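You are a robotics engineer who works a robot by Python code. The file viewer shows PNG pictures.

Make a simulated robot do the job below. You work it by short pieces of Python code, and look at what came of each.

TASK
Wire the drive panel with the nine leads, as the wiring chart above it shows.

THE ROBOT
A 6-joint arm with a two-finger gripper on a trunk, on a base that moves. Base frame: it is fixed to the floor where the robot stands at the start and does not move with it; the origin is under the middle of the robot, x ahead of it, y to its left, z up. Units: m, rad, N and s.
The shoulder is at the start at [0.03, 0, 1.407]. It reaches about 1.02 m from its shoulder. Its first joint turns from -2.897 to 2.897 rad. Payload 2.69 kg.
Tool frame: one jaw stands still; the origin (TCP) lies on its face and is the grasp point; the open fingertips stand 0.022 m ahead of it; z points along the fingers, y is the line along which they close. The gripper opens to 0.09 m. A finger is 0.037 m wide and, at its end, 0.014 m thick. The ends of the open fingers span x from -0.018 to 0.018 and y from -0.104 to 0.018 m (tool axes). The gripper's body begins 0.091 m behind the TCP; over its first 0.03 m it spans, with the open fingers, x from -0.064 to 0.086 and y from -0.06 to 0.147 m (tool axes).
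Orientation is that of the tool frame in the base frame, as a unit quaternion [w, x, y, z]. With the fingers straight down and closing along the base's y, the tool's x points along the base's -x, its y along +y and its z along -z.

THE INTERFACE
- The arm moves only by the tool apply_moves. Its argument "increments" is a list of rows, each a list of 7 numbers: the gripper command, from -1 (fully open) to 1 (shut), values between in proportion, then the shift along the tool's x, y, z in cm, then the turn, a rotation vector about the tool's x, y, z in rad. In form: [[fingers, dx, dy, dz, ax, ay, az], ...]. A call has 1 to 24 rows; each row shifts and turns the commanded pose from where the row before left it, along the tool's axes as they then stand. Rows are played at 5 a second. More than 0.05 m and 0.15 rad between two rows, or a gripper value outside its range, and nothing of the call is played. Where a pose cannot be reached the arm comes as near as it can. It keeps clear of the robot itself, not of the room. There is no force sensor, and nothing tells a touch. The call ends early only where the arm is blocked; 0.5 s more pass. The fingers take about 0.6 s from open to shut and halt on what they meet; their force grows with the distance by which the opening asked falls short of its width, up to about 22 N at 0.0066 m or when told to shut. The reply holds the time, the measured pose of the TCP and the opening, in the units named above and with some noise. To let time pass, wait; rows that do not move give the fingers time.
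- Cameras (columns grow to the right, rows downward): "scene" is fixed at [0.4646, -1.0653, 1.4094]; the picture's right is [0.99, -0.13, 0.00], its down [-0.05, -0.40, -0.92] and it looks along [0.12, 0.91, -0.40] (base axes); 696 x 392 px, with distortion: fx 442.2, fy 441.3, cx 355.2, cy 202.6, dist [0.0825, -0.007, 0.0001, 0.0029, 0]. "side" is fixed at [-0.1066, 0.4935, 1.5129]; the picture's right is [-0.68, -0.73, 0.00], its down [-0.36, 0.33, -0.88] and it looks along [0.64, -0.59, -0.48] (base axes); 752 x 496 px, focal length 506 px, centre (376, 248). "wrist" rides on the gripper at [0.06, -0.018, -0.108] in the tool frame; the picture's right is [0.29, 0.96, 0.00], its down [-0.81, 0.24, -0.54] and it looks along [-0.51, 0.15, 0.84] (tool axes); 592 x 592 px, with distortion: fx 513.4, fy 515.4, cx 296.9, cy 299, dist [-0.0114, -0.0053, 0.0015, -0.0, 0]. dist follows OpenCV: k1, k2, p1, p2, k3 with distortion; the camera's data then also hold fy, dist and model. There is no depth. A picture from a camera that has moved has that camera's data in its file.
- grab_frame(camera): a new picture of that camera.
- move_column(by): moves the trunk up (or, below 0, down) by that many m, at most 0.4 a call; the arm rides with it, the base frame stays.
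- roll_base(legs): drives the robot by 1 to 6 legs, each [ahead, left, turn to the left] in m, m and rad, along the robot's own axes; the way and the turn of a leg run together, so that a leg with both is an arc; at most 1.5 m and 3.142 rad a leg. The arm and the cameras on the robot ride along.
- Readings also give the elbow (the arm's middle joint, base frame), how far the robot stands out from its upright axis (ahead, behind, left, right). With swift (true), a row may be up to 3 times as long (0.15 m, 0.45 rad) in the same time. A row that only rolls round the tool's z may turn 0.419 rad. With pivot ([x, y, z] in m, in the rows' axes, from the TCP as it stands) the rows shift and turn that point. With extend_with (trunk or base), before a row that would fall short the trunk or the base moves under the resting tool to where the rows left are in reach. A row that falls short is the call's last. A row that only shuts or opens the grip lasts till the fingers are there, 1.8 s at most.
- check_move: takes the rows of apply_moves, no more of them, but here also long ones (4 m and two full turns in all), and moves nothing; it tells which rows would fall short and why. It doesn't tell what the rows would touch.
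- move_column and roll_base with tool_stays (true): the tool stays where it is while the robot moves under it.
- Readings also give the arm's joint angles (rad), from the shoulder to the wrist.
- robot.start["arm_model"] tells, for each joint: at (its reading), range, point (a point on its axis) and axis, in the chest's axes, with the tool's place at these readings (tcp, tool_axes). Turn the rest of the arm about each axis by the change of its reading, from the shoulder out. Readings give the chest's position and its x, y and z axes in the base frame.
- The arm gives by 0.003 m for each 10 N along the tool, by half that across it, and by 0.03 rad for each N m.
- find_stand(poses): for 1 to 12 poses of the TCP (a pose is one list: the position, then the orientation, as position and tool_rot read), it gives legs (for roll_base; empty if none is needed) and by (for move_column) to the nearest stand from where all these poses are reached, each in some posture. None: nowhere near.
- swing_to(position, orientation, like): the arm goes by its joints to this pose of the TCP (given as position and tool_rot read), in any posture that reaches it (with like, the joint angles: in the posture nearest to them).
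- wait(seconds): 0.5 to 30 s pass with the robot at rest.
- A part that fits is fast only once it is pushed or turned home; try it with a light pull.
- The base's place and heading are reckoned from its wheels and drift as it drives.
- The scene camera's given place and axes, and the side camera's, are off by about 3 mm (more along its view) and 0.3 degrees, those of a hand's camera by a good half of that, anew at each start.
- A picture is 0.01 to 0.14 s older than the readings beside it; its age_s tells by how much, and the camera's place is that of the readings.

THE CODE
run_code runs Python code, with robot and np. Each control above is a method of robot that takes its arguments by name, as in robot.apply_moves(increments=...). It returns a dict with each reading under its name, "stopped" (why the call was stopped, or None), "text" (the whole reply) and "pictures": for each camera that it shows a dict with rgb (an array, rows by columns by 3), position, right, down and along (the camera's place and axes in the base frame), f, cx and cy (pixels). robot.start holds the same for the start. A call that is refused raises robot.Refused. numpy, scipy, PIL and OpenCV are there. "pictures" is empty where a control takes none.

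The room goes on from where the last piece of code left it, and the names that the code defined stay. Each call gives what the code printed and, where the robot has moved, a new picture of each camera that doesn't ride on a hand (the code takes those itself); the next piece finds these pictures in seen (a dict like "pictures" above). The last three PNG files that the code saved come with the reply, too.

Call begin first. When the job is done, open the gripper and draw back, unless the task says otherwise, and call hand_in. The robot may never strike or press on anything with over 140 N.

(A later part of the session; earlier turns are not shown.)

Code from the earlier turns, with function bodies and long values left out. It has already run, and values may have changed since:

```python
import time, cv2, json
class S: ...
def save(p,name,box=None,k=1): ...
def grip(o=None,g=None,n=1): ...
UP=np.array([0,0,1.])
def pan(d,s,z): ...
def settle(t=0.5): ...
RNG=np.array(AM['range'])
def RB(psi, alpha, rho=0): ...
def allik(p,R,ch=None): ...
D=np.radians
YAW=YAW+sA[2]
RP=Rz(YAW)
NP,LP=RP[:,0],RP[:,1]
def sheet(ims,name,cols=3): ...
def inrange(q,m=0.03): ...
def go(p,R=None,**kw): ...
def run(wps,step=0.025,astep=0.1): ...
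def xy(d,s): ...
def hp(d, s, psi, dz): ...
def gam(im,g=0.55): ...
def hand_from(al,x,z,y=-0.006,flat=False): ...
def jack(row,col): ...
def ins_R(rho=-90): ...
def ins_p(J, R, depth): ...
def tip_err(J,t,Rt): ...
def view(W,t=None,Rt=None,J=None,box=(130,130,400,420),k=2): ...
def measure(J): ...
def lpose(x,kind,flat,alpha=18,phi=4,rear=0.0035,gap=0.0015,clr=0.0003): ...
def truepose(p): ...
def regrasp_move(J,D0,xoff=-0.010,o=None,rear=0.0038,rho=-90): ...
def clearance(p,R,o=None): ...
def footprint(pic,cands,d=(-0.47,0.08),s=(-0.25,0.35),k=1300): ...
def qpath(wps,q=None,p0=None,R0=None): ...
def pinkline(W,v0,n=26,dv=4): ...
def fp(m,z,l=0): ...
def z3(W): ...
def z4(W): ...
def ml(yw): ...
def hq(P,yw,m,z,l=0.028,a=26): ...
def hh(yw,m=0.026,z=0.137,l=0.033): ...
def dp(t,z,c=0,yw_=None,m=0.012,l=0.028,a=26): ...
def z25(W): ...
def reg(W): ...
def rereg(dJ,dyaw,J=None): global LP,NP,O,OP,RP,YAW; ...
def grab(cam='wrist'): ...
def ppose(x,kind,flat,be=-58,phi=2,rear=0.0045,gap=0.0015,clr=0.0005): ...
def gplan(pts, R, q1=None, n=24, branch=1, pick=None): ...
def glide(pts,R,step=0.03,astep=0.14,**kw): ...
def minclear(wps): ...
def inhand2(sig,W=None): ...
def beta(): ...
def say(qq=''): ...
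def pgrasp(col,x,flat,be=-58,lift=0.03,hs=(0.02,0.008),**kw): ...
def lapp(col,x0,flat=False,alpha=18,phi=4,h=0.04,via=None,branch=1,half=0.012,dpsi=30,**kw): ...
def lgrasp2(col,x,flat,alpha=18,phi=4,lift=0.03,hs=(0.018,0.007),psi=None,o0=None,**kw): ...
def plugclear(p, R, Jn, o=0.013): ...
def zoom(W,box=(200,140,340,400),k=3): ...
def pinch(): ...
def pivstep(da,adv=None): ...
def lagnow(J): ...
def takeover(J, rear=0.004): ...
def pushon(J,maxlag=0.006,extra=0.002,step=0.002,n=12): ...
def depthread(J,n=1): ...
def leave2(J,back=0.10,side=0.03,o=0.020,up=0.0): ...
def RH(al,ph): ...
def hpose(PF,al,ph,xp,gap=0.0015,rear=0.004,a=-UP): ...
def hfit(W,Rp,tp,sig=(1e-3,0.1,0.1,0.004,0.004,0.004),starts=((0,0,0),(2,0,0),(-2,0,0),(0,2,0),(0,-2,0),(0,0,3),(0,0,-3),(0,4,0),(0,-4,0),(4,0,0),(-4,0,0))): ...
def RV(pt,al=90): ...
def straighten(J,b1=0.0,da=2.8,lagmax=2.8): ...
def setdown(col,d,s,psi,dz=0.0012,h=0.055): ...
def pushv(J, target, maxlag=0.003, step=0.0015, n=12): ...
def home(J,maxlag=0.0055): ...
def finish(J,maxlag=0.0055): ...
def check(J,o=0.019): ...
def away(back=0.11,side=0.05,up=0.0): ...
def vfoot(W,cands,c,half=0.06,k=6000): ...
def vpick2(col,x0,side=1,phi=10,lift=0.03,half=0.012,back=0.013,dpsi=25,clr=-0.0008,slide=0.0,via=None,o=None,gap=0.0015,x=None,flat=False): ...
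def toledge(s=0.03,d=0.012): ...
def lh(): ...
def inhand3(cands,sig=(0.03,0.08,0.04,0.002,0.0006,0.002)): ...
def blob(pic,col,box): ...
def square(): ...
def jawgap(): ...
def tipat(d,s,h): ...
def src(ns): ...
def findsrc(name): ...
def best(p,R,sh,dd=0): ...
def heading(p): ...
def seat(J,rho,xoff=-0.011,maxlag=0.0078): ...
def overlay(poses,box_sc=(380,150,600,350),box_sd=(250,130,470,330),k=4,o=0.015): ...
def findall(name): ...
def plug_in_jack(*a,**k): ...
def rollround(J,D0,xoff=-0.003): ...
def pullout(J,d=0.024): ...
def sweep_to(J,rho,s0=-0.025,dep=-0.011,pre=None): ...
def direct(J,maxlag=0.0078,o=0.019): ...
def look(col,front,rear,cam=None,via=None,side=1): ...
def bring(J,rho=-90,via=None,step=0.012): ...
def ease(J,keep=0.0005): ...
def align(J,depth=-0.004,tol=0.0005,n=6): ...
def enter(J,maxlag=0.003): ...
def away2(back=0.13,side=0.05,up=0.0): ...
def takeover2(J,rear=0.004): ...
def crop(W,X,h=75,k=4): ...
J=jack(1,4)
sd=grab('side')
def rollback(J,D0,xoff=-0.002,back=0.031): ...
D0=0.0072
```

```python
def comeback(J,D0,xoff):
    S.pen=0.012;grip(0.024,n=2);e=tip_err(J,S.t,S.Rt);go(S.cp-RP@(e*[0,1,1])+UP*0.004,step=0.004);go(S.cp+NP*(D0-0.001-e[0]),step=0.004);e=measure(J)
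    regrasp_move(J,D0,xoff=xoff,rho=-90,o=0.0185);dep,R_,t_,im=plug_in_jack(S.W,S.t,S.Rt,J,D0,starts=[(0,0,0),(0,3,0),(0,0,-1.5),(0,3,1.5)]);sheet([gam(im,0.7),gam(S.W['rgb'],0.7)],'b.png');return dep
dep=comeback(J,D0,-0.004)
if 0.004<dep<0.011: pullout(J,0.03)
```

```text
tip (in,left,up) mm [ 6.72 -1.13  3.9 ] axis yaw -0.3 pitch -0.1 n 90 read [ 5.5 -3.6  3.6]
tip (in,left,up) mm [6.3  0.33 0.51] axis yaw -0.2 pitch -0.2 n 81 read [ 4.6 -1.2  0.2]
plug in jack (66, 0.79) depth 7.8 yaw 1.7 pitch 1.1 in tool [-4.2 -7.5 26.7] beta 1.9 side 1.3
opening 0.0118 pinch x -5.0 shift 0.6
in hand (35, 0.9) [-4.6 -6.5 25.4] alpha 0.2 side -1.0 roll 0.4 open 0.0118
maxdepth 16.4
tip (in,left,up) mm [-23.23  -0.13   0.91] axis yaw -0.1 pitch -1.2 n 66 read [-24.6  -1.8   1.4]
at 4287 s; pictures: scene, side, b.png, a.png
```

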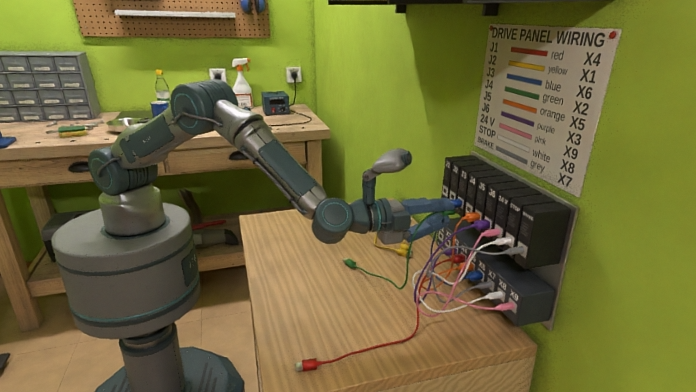

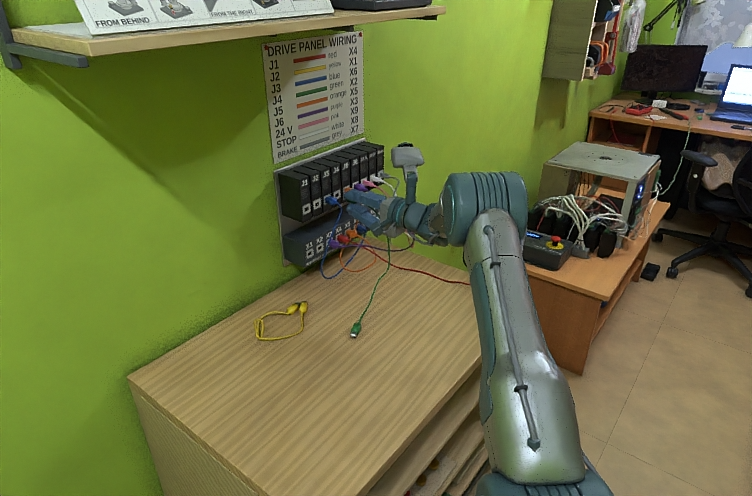

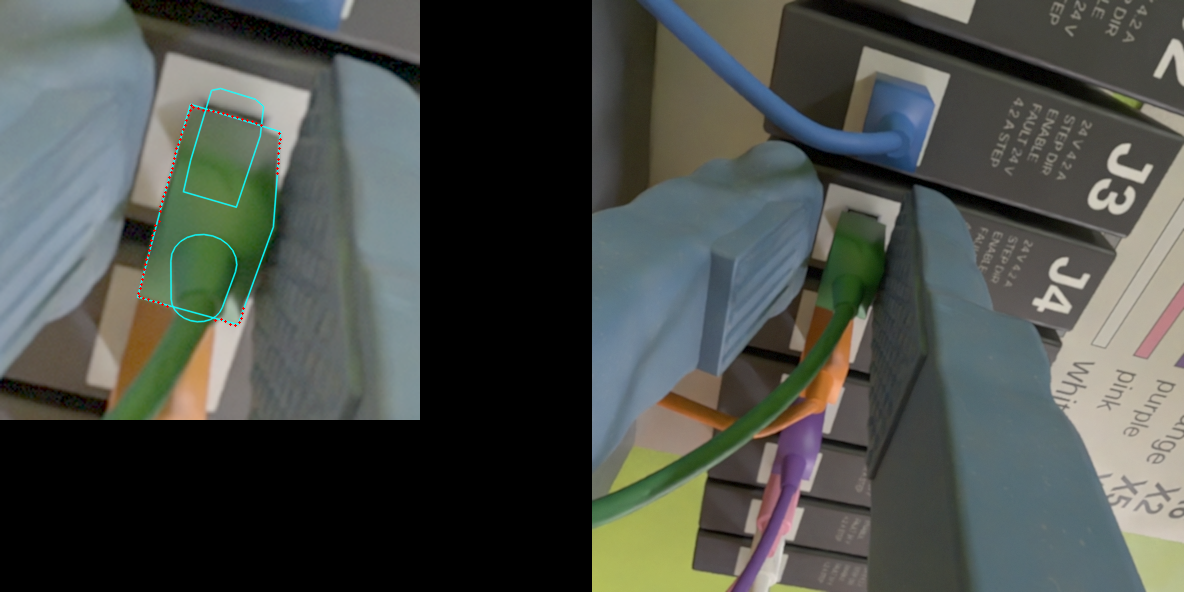

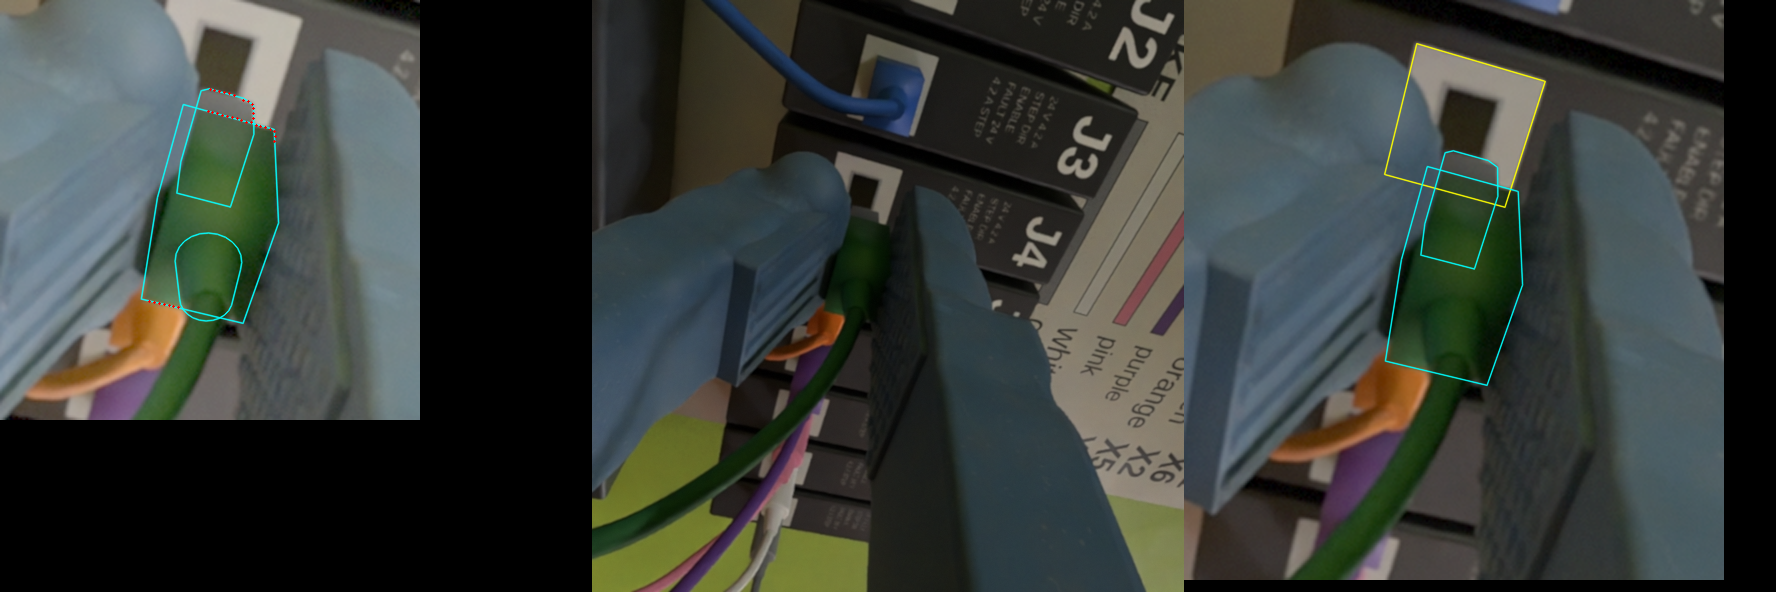

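```python
J=jack(0,2);R=ins_R(-90);Js=J+LP*0.05
run([(S.cp-NP*0.04,R),(ins_p(Js,R,-0.06)+UP*0.11,R),(ins_p(Js,R,-0.05),R),(ins_p(Js,R,-0.018),R)],step=0.012,astep=0.07)
e=align(Js,-0.012,tol=0.002,n=2);e=align(Js,-0.0045,tol=0.002,n=2);A=S.W
go(S.cp-LP*0.05,step=0.004);e=measure(J)
sheet([gam(A['rgb'],0.8),gam(S.W['rgb'],0.8),view(S.W,S.t,S.Rt,J)],'a.png')
```

```text
tip (in,left,up) mm [-21.07  -1.02  -1.43] axis yaw -0.2 pitch -0.3 n 92 read [-22.8  -2.1  -1.3]
tip (in,left,up) mm [-13.23   0.01  -0.94] axis yaw -0.2 pitch -0.3 n 83 read [-14.3  -1.5  -0.6]
tip (in,left,up) mm [-11.69  -0.34  -0.48] axis yaw -0.2 pitch -0.3 n 78 read [-12.8  -1.4   0.4]
tip (in,left,up) mm [-11.73  -0.37  -0.49] axis yaw -0.2 pitch -0.3 n 77 read [-12.9  -1.4   0.4]
tip (in,left,up) mm [-5.43 -0.5   0.2 ] axis yaw -0.2 pitch -0.3 n 71 read [-5.7 -1.9  0.8]
tip (in,left,up) mm [-6.44 -0.84  0.56] axis yaw -0.2 pitch -0.3 n 101 read [-8.7 -2.5  0.1]
at 4302 s; pictures: scene, side, a.png
```

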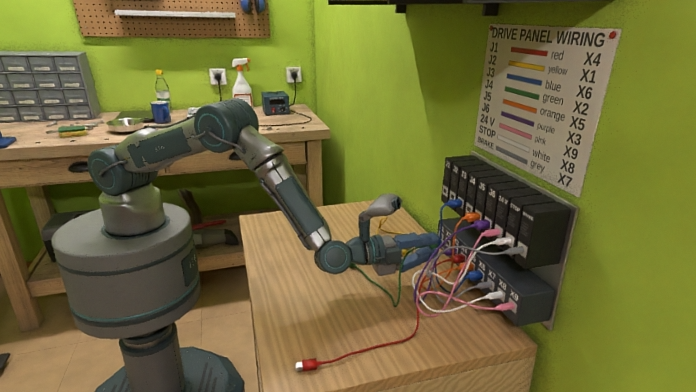

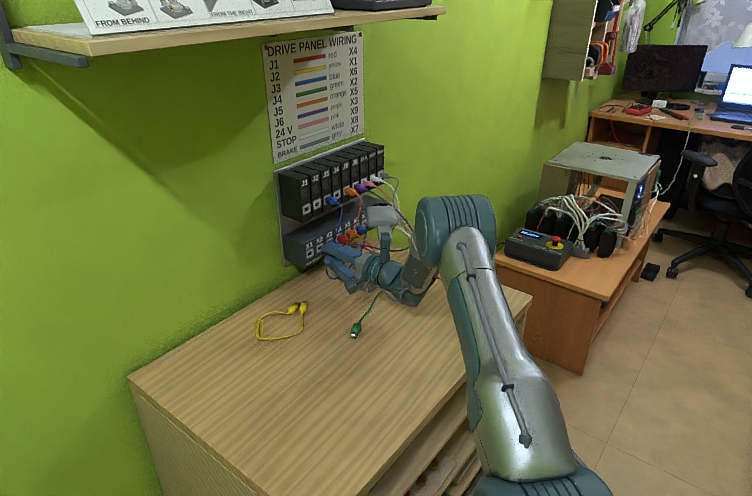

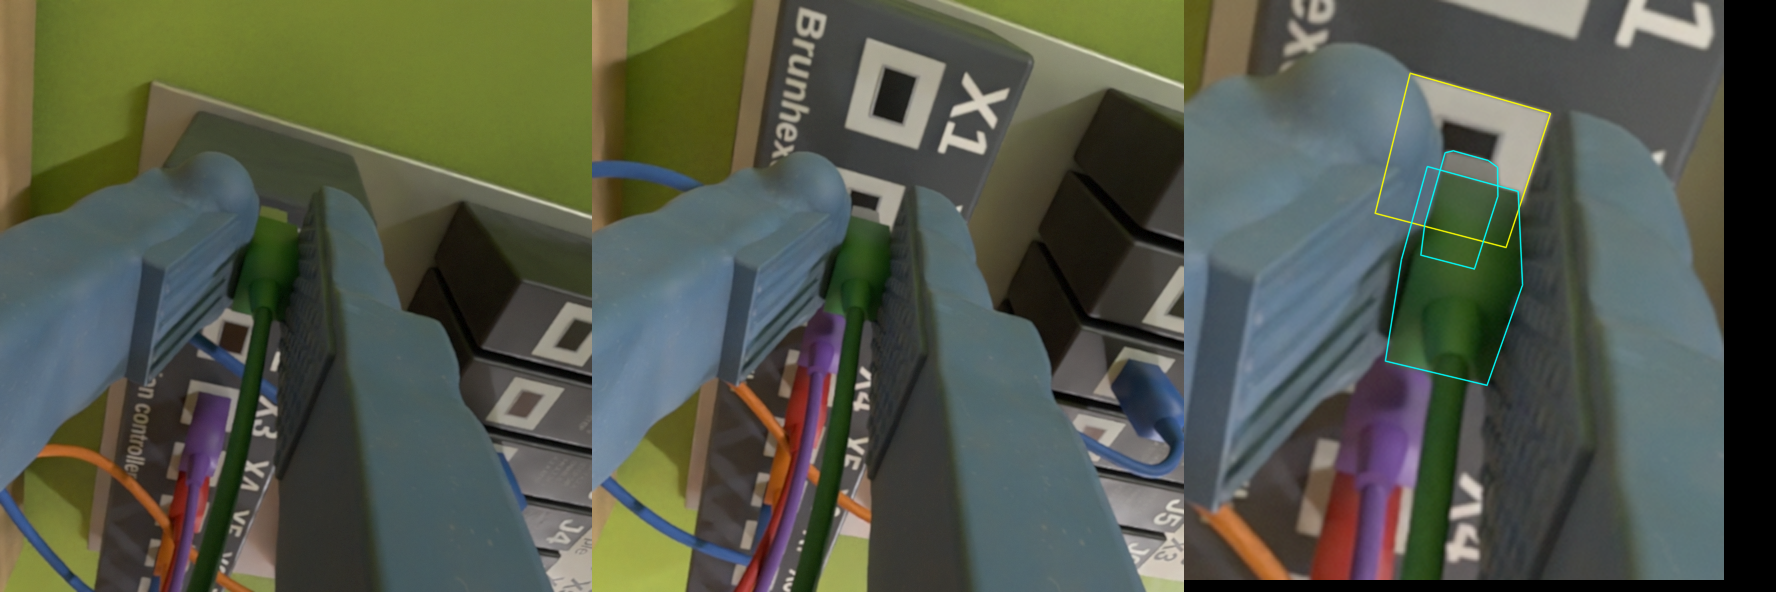

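```python
direct(J,maxlag=0.008);sc=grab('scene');save(sc,'b.png',box=(410,200,500,300),k=8)
```

```text
tip (in,left,up) mm [-5.93  0.26 -0.27] axis yaw -0.3 pitch -0.3 n 93 read [-7.8 -0.4  0.3]
tip (in,left,up) mm [-2.82  0.98  0.19] axis yaw -0.2 pitch -0.3 n 88 read [-4.4 -1.7  0.9]
tip (in,left,up) mm [-2.92  0.12  0.31] axis yaw -0.2 pitch -0.3 n 89 read [-4.5 -2.6  1. ]
tip (in,left,up) mm [-2.91  0.12  0.34] axis yaw -0.2 pitch -0.3 n 89 read [-4.5 -2.6  1.1]
-1.7(-0.0 0.5) lag 4.3 | 0.1(-0.3 -0.1) lag 4.2 | 1.5(-0.6 0.1) lag 4.4 | 3.0(-0.0 -0.2) lag 4.3 | 3.5(0.0 -0.2) lag 5.3 | 4.7(-0.0 -0.2) lag 5.6 | 6.4(-0.0 -0.2) lag 5.4 | 7.5(-0.1 -0.3) lag 5.8 open 0.0116
target 7.5 jaw gap 8.8
tip (in,left,up) mm [ 7.47 -0.08 -0.27] axis yaw -0.3 pitch -0.3 n 78 read [ 6.4 -1.8  0.4]
8.3(-0.2 -0.3) lag 6.6 | 9.2(-0.2 -0.3) lag 7.4 | 11.4(-0.4 -0.3) lag 7.0 | 13.6(-0.5 -0.3) lag 6.6 | 13.7(-0.5 -0.4) lag 8.3 open 0.0116
jaw 2.6
plug in jack (21, 0.88) depth 12.7 yaw -0.5 pitch 0.4 in tool [-4.2 -6.2 24.4] beta 0.0 side -0.3
plug in jack (71, 0.88) depth 13.0 yaw -0.5 pitch 0.9 in tool [-5.1 -7.8 30.4] beta 0.1 side -0.3
at 4324 s; pictures: scene, side, a.png, b.png
```

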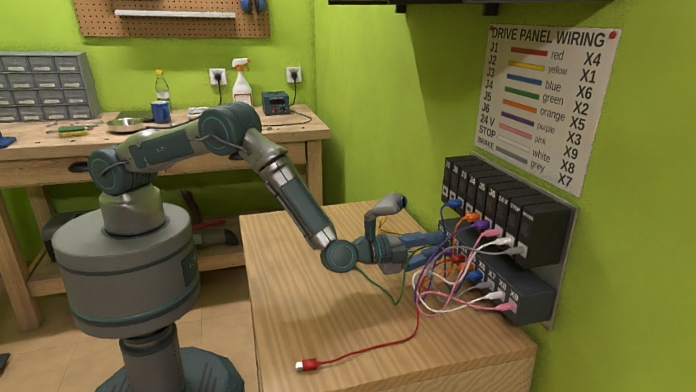

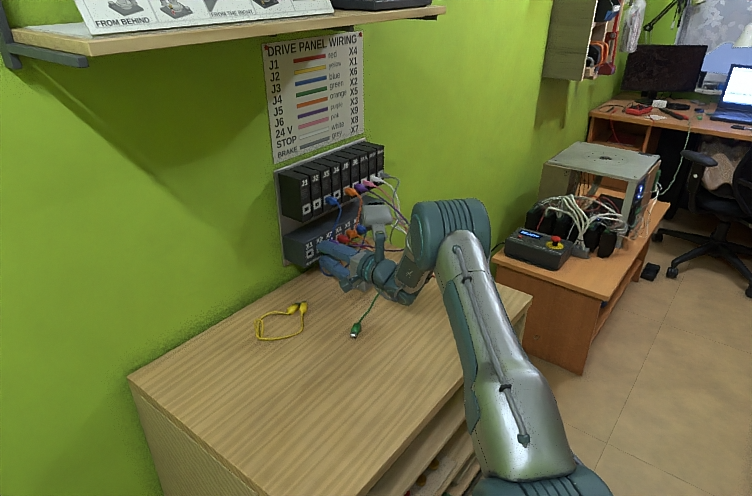

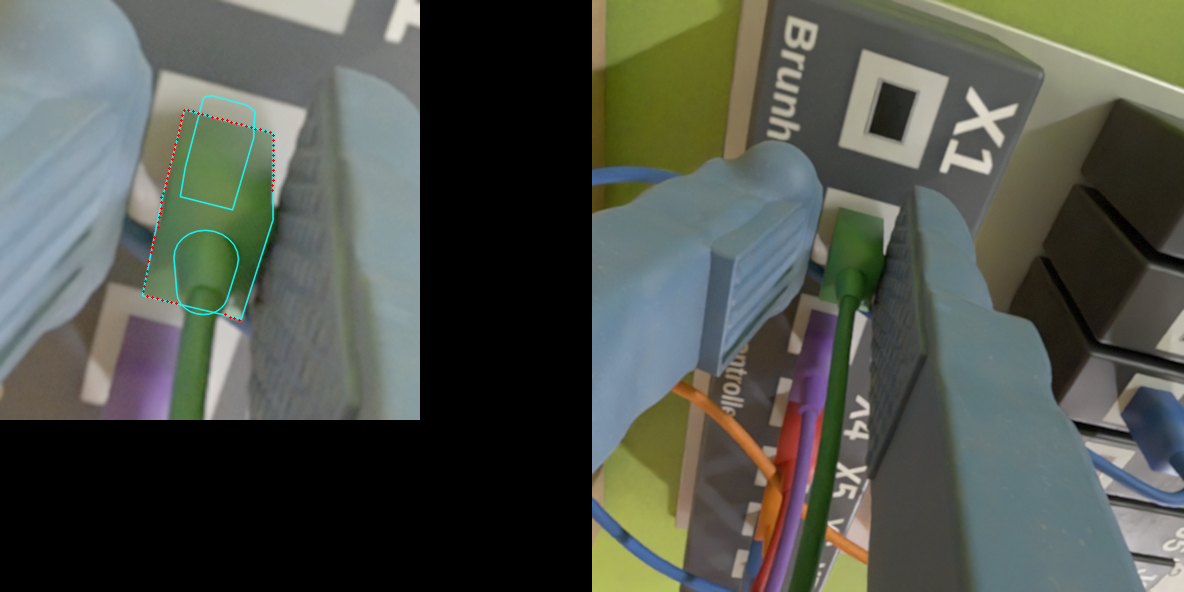

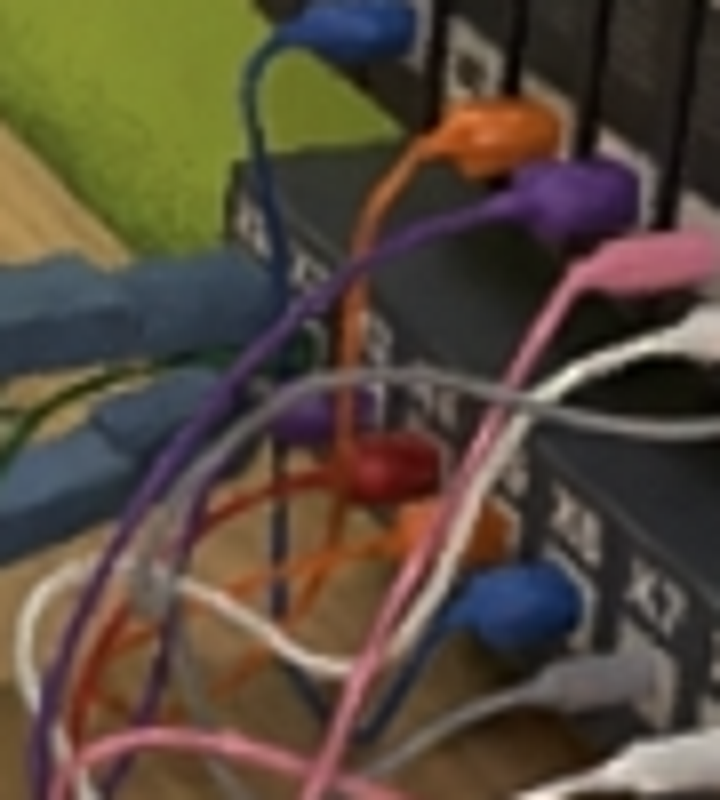

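```python
away(0.10,0.04,0.04)
xb,fl=look('green',(354,334),(358,324),via=[pan(-0.2,-0.06,1.02)])
```

```text
[-0.218 -0.093] 126.0
green score 1.18 ds [-0.2158 -0.0876] psi 124.5 flat [(51, 0.41), (110, 0.83)]
[0.36 0.7  0.   1.33 0.02 1.14 0.58]
at 4335 s; pictures: scene, side, a.png
```

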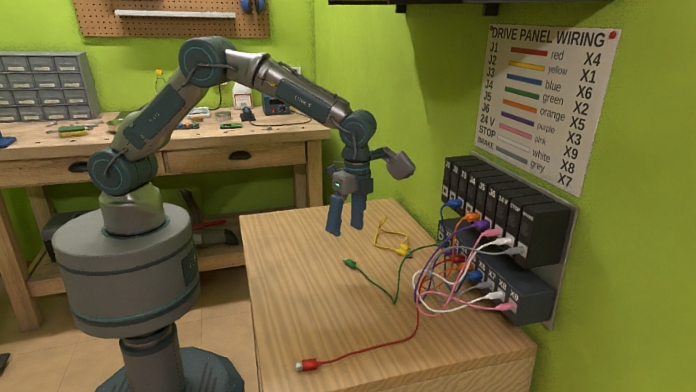

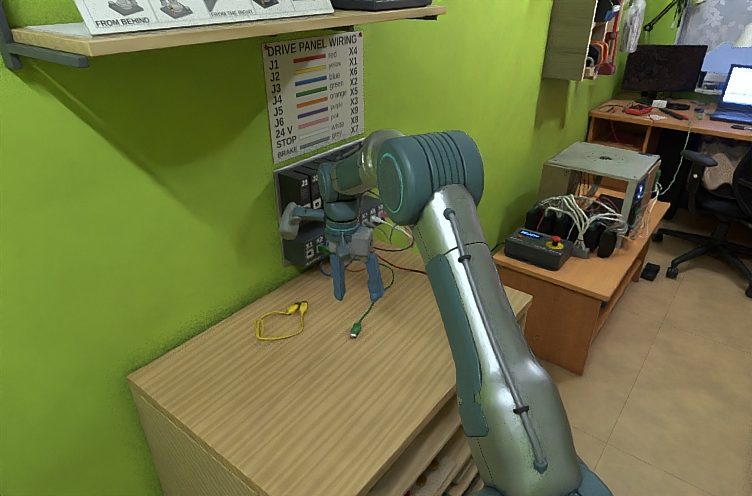

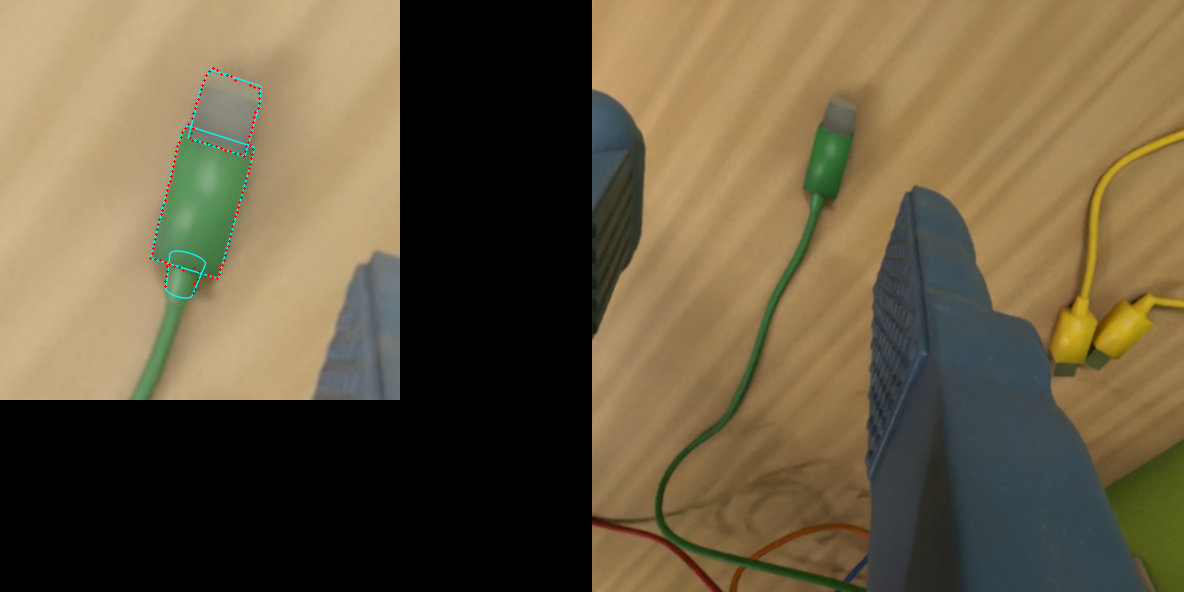

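```python
vpick2('green',xb,side=1,phi=9,back=0.008,clr=0.0003,half=0.008,dpsi=15,lift=0.015)
wps=[hp(-0.225,-0.115,95,0.015),hp(-0.20,-0.125,55,0.012),hp(-0.165,-0.125,35,0.012)];qpath(wps);print(minclear(wps));run(wps,step=0.01,astep=0.08)
x,fl=setdown('green',-0.16,-0.127,35,dz=0.0008)
fpim=footprint(grab('scene'),[lpose(x,'rect',fl,17,4)],d=(-0.42,0.02),s=(-0.3,0.28))
sheet([fpim,S.W['rgb']],'b.png',cols=2)
```

```text
green score 1.17 ds [-0.2152 -0.0864] psi 124.2 flat [(62, 0.41), (117, 0.75)]
descend [-2.1 -2.4 -0.2]
opening 0.0137 0.0137 q [0.43 0.73 0.   1.53 0.19 0.81 0.43]
True [-0.217 -0.106  0.838] [0.38 0.67 0.   1.66 0.11 0.68 1.02] elbow [-0.51 -0.27  1.3 ] wrist [-0.25 -0.11  1.07]
True [-0.2   -0.112  0.835] [ 0.31  0.69  0.    1.63 -0.07  0.68  1.93] elbow [-0.49 -0.28  1.29] wrist [-0.23 -0.14  1.07]
True [-0.169 -0.113  0.835] [ 0.27  0.76  0.    1.49 -0.14  0.78  2.36] elbow [-0.47 -0.28  1.27] wrist [-0.18 -0.15  1.07]
(np.float64(0.013), 'table')
green score 1.20 ds [-0.1681 -0.1387] psi 93.7 flat [(79, 0.5), (114, 0.68)]
at 4362 s; pictures: scene, side, a.png, b.png
```

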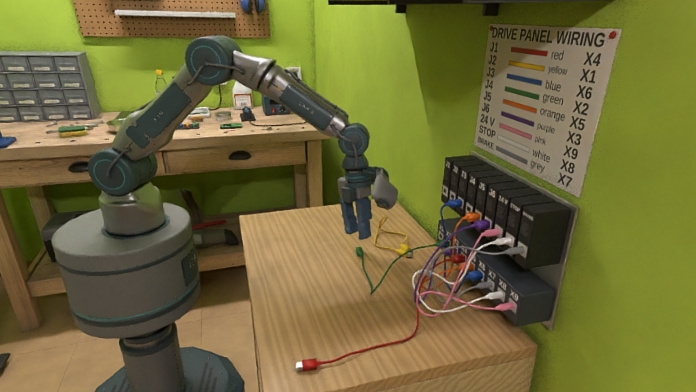

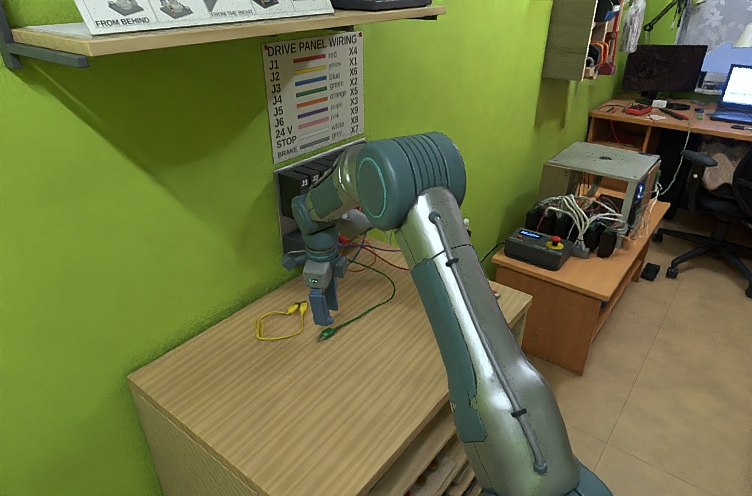

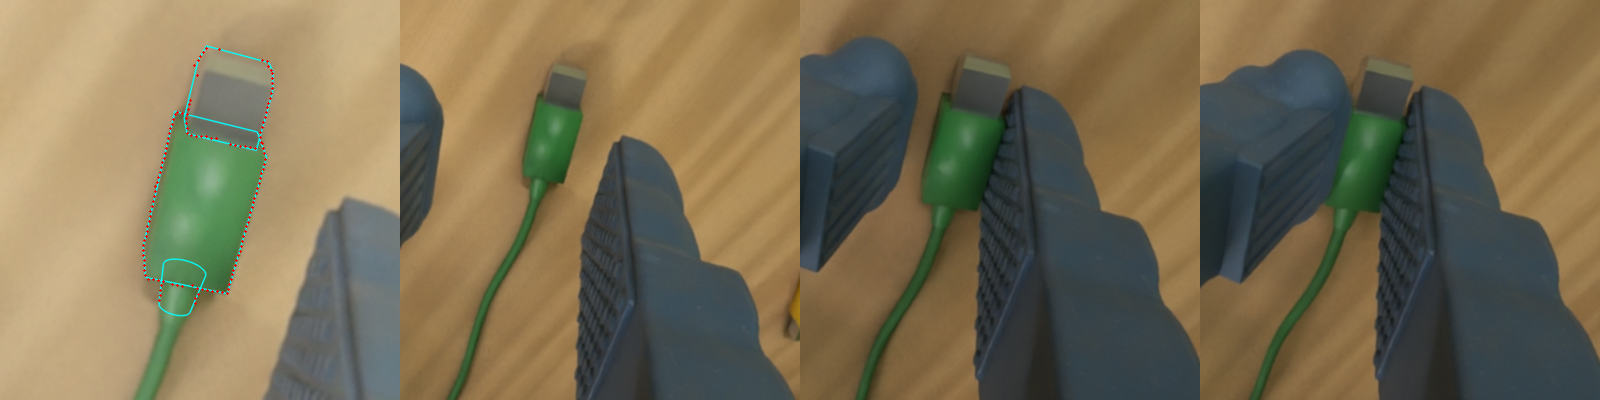

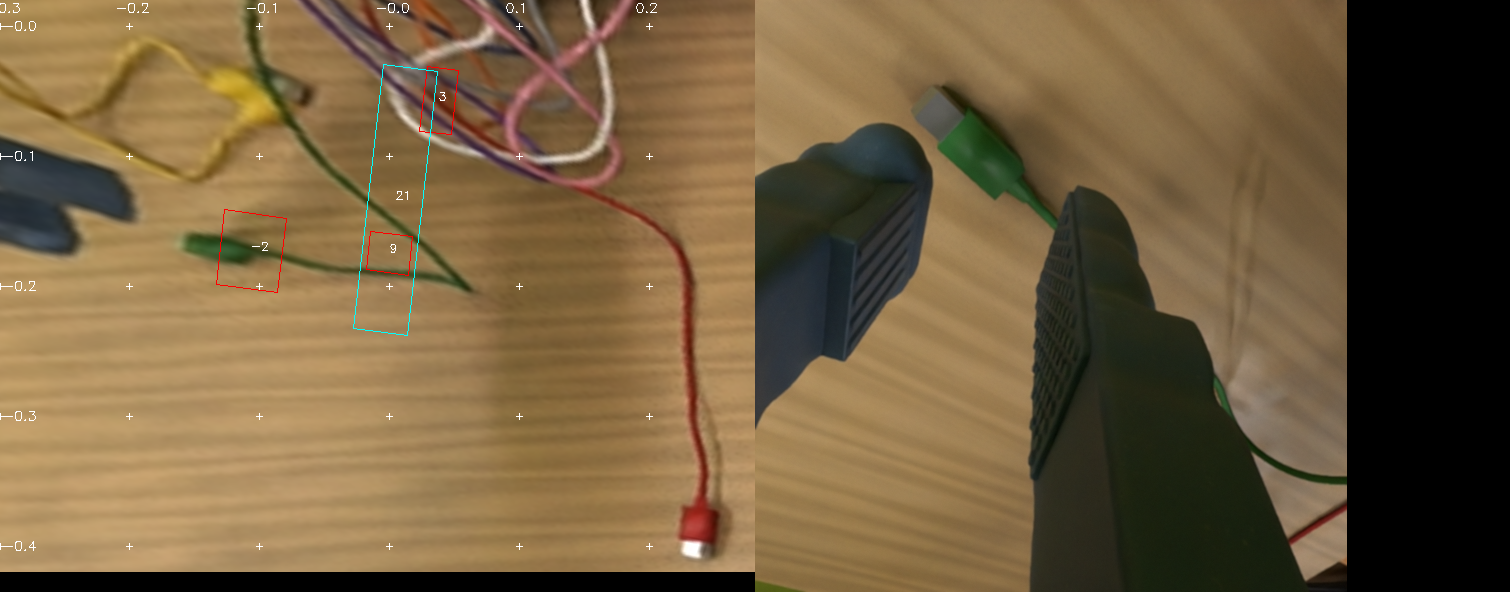

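```python
print(RNG.round(2).tolist())
for d_,s_ in[(-0.168,-0.139),(-0.25,-0.18),(-0.30,-0.12)]:
    for ps in(60,75,90,105,120,135):
        pg,Rg=lpose(np.r_[xy(d_,s_),D(ps)],'rect',True,17,4);c=[q for q in allik(pg,Rg) if q[5]>0]
        print(d_,s_,ps,[(q.round(2),inrange(q)) for q in c],clearance(pg+[0,0,0.06],Rg))
```

```text
[[-2.86, 2.86], [-1.47, 2.06], [0.0, 0.0], [0.03, 2.57], [-2.86, 2.86], [-2.01, 2.01], [-3.0, 3.0]]
-0.168 -0.139 60 [(array([0.67, 1.06, 0.  , 1.43, 1.3 , 1.41, 0.58]), np.True_)] (np.float64(0.06004468365268223), 'table')
-0.168 -0.139 75 [(array([0.64, 1.2 , 0.  , 1.12, 1.12, 1.62, 0.69]), np.True_)] (np.float64(0.06004468365268223), 'table')
-0.168 -0.139 90 [(array([0.6 , 1.38, 0.  , 0.7 , 1.01, 1.88, 0.8 ]), np.True_)] (np.float64(0.03837829938174502), 'lower')
-0.168 -0.139 105 [] (np.float64(-0.001182142528984113), 'lower')
-0.168 -0.139 120 [] (np.float64(-0.011699104748892908), 'lower')
-0.168 -0.139 135 [] (np.float64(-0.010995172832825029), 'upper')
-0.25 -0.18 60 [(array([0.73, 0.94, 0.  , 1.76, 1.28, 1.38, 0.37]), np.True_)] (np.float64(0.06004468365268223), 'table')
-0.25 -0.18 75 [(array([0.69, 1.03, 0.  , 1.53, 1.08, 1.54, 0.46]), np.True_)] (np.float64(0.06004468365268223), 'table')
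-0.25 -0.18 90 [(array([0.64, 1.13, 0.  , 1.28, 0.91, 1.73, 0.52]), np.True_)] (np.float64(0.06004468365268223), 'table')
-0.25 -0.18 105 [(array([0.57, 1.24, 0.  , 1.01, 0.78, 1.93, 0.53]), np.True_)] (np.float64(0.06004468365268223), 'table')
-0.25 -0.18 120 [(array([0.5 , 1.38, 0.  , 0.71, 0.67, 2.16, 0.53]), np.False_)] (np.float64(0.048462870181486796), 'lower')
-0.25 -0.18 135 [] (np.float64(0.051682129162645446), 'upper')
-0.3 -0.12 60 [(array([0.86, 0.97, 0.  , 1.68, 1.16, 1.45, 0.4 ]), np.True_)] (np.float64(0.06004468365268223), 'table')
-0.3 -0.12 75 [(array([0.81, 1.06, 0.  , 1.45, 0.98, 1.62, 0.46]), np.True_)] (np.float64(0.06004468365268223), 'table')
-0.3 -0.12 90 [(array([0.75, 1.16, 0.  , 1.21, 0.83, 1.81, 0.49]), np.True_)] (np.float64(0.06004468365268223), 'table')
-0.3 -0.12 105 [(array([0.68, 1.27, 0.  , 0.95, 0.7 , 2.01, 0.49]), np.False_)] (np.float64(0.06004468365268223), 'table')
-0.3 -0.12 120 [(array([0.61, 1.39, 0.  , 0.68, 0.57, 2.22, 0.45]), np.False_)] (np.float64(0.06004468365268223), 'table')
-0.3 -0.12 135 [(array([0.53, 1.58, 0.  , 0.29, 0.46, 2.49, 0.39]), np.False_)] (np.float64(0.06004468365268223), 'table')
at 4362 s; pictures: none, as the robot has not moved
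```

```python
vpick2('green',x,side=-1,phi=9,back=0.006,clr=0.0003,half=0.008,dpsi=15,lift=0.015)
wps=[hp(-0.17,-0.125,50,0.012),hp(-0.175,-0.10,0,0.012),hp(-0.18,-0.085,-45,0.012)];qpath(wps);print(minclear(wps));run(wps,step=0.01,astep=0.08);settle(2);A=grab()
run([hp(-0.165,-0.10,0,0.012),hp(-0.16,-0.11,25,0.012)],step=0.01,astep=0.08)
x,fl=setdown('green',-0.16,-0.11,25,dz=0.0005)
fpim=footprint(grab('scene'),[lpose(x,'rect',fl,17,4)],d=(-0.42,0.02),s=(-0.25,0.25))
sheet([fpim,A['rgb'],S.W['rgb']],'b.png')
```

```text
green score 1.23 ds [-0.1694 -0.1378] psi 94.0 flat [(59, 0.41), (94, 0.64)]
descend [ 0.4 -1.4 -0. ]
opening 0.0136 0.0136 q [ 0.27  0.86  0.    1.28 -0.05  1.16 -1.88]
True [-0.177 -0.126  0.835] [ 0.32  0.87  0.    1.26  0.07  1.15 -1.22] elbow [-0.45 -0.26  1.24] wrist [-0.15 -0.1   1.07]
True [-0.178 -0.106  0.835] [ 0.38  0.84  0.    1.33  0.17  1.04 -0.47] elbow [-0.47 -0.24  1.25] wrist [-0.18 -0.07  1.07]
True [-0.178 -0.092  0.835] [0.4  0.79 0.   1.42 0.19 0.87 0.27] elbow [-0.48 -0.24  1.26] wrist [-0.21 -0.07  1.07]
(np.float64(0.013), 'table')
green score 1.26 ds [-0.1589 -0.1093] psi 47.1 flat [(52, 0.37), (127, 0.86)]
at 4404 s; pictures: scene, side, a.png, b.png
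```

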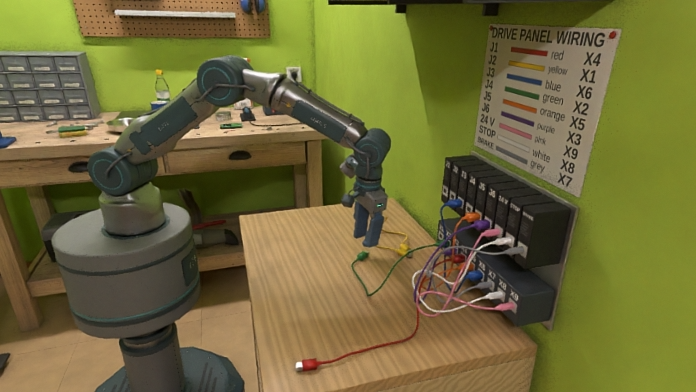

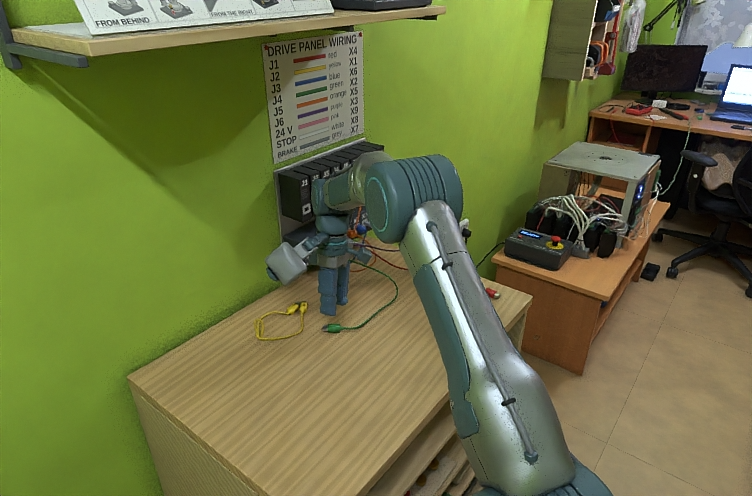

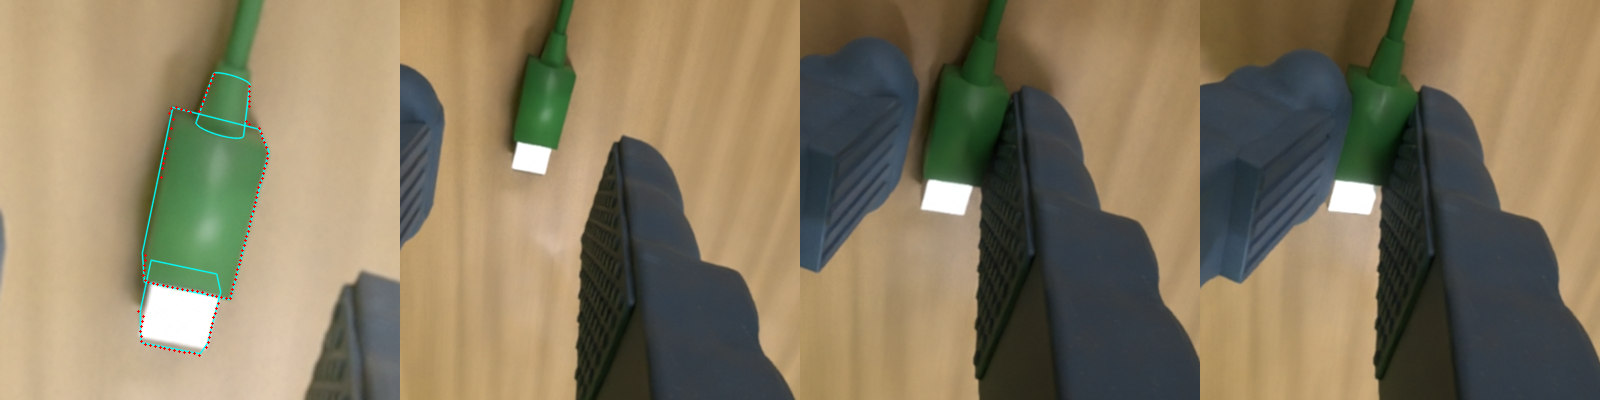

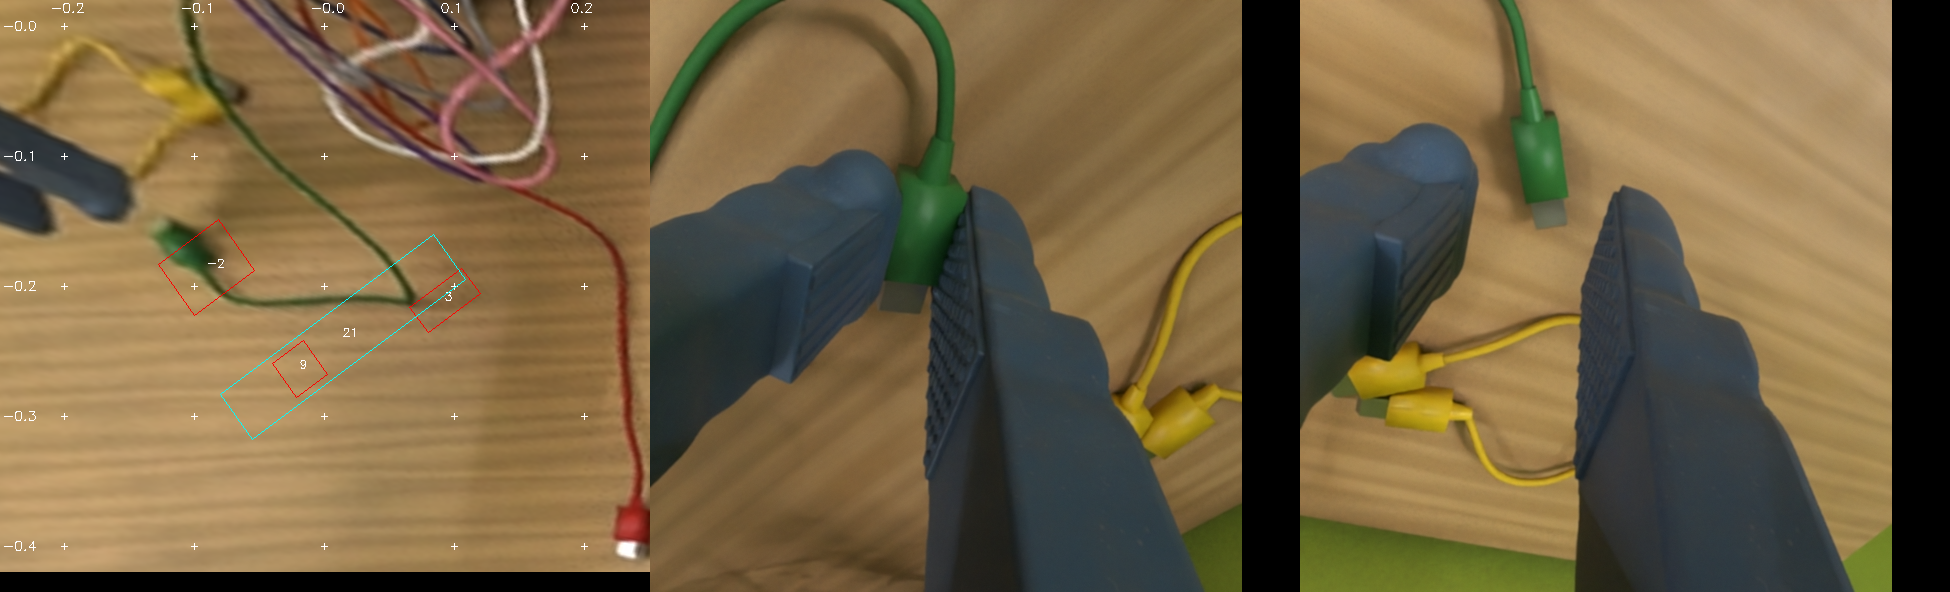

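```python
x,fl=lapp('green',np.r_[x[:2],D(42)],True,alpha=17,phi=4,via=[pan(-0.24,-0.12,1.0)])
lgrasp2('green',x,True,17,4,lift=0.03,hs=(0.018,0.007),rear=0.003,psi=D(43),gap=0.001);square();
```

```text
green score 1.27 ds [-0.1591 -0.1097] psi 47.1 flat [(51, 0.42), (108, 0.86)]
clearances [ 9. 21.  3.  5.]
 h 0.018 (111, 0.75) moved 0.9 psi 47.0
 h 0.007 (118, 0.78) moved 0.8 psi 47.5
 refit (118, 0.78) need [ 0.2  1.6 -7.5] psi 47.5
 refit (111, 0.81) need [ 0.5 -0.7  0.9] psi 48.8
expected [-9.  -7.  26.4] alpha 17.3
opening 0.014 0.014 q [0.69 0.92 0.   1.66 1.55 1.23 0.52]
in hand (69, 0.99) [-8.5 -8.3 26.6] alpha 16.7 side -2.9 roll 2.9 open 0.014
maxdepth 10.0
in hand (68, 0.97) [-8.5 -8.2 26.5] alpha 16.5 side -2.6 roll 1.6 open 0.014
at 4424 s; pictures: scene, side, a.png
```

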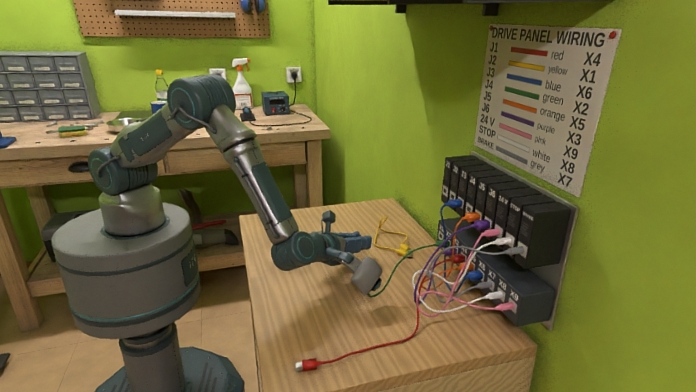

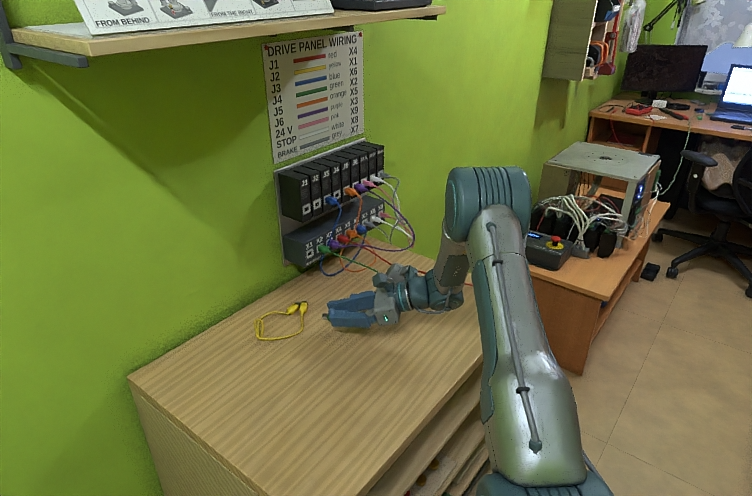

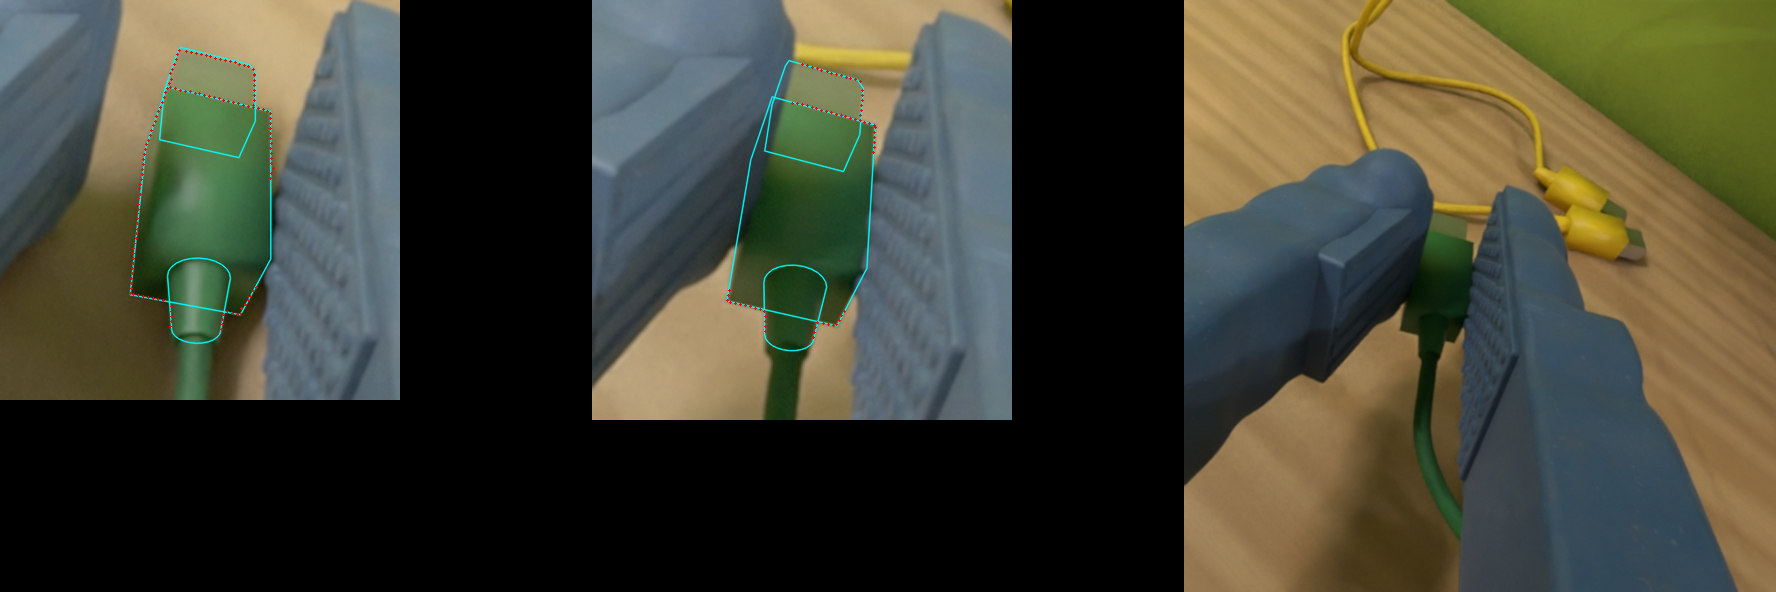

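```python
J=jack(1,4)
bring(J,0,via=lambda R:[(pan(-0.19,-0.09,0.90),RB(D(28),D(16),D(-3))),(pan(-0.17,-0.05,0.97),R),(pan(-0.15,-0.01,1.04),R),(pan(-0.12,0.09,1.07),R),(ins_p(J,R,-0.045)+UP*0.02,R)],step=0.01)
```

```text
in hand (59, 0.86) [-8.2 -8.1 26.2] alpha 16.8 side -2.4 roll 1.6 open 0.014
maxdepth 9.7 q [0.67 0.88 0.   1.16 1.65 0.74 1.16]
tip (in,left,up) mm [-20.41  -1.31  -2.26] axis yaw -0.4 pitch -0.2 n 128 read [-21.8  -3.5  -2.6]
at 4435 s; pictures: scene, side, a.png
```

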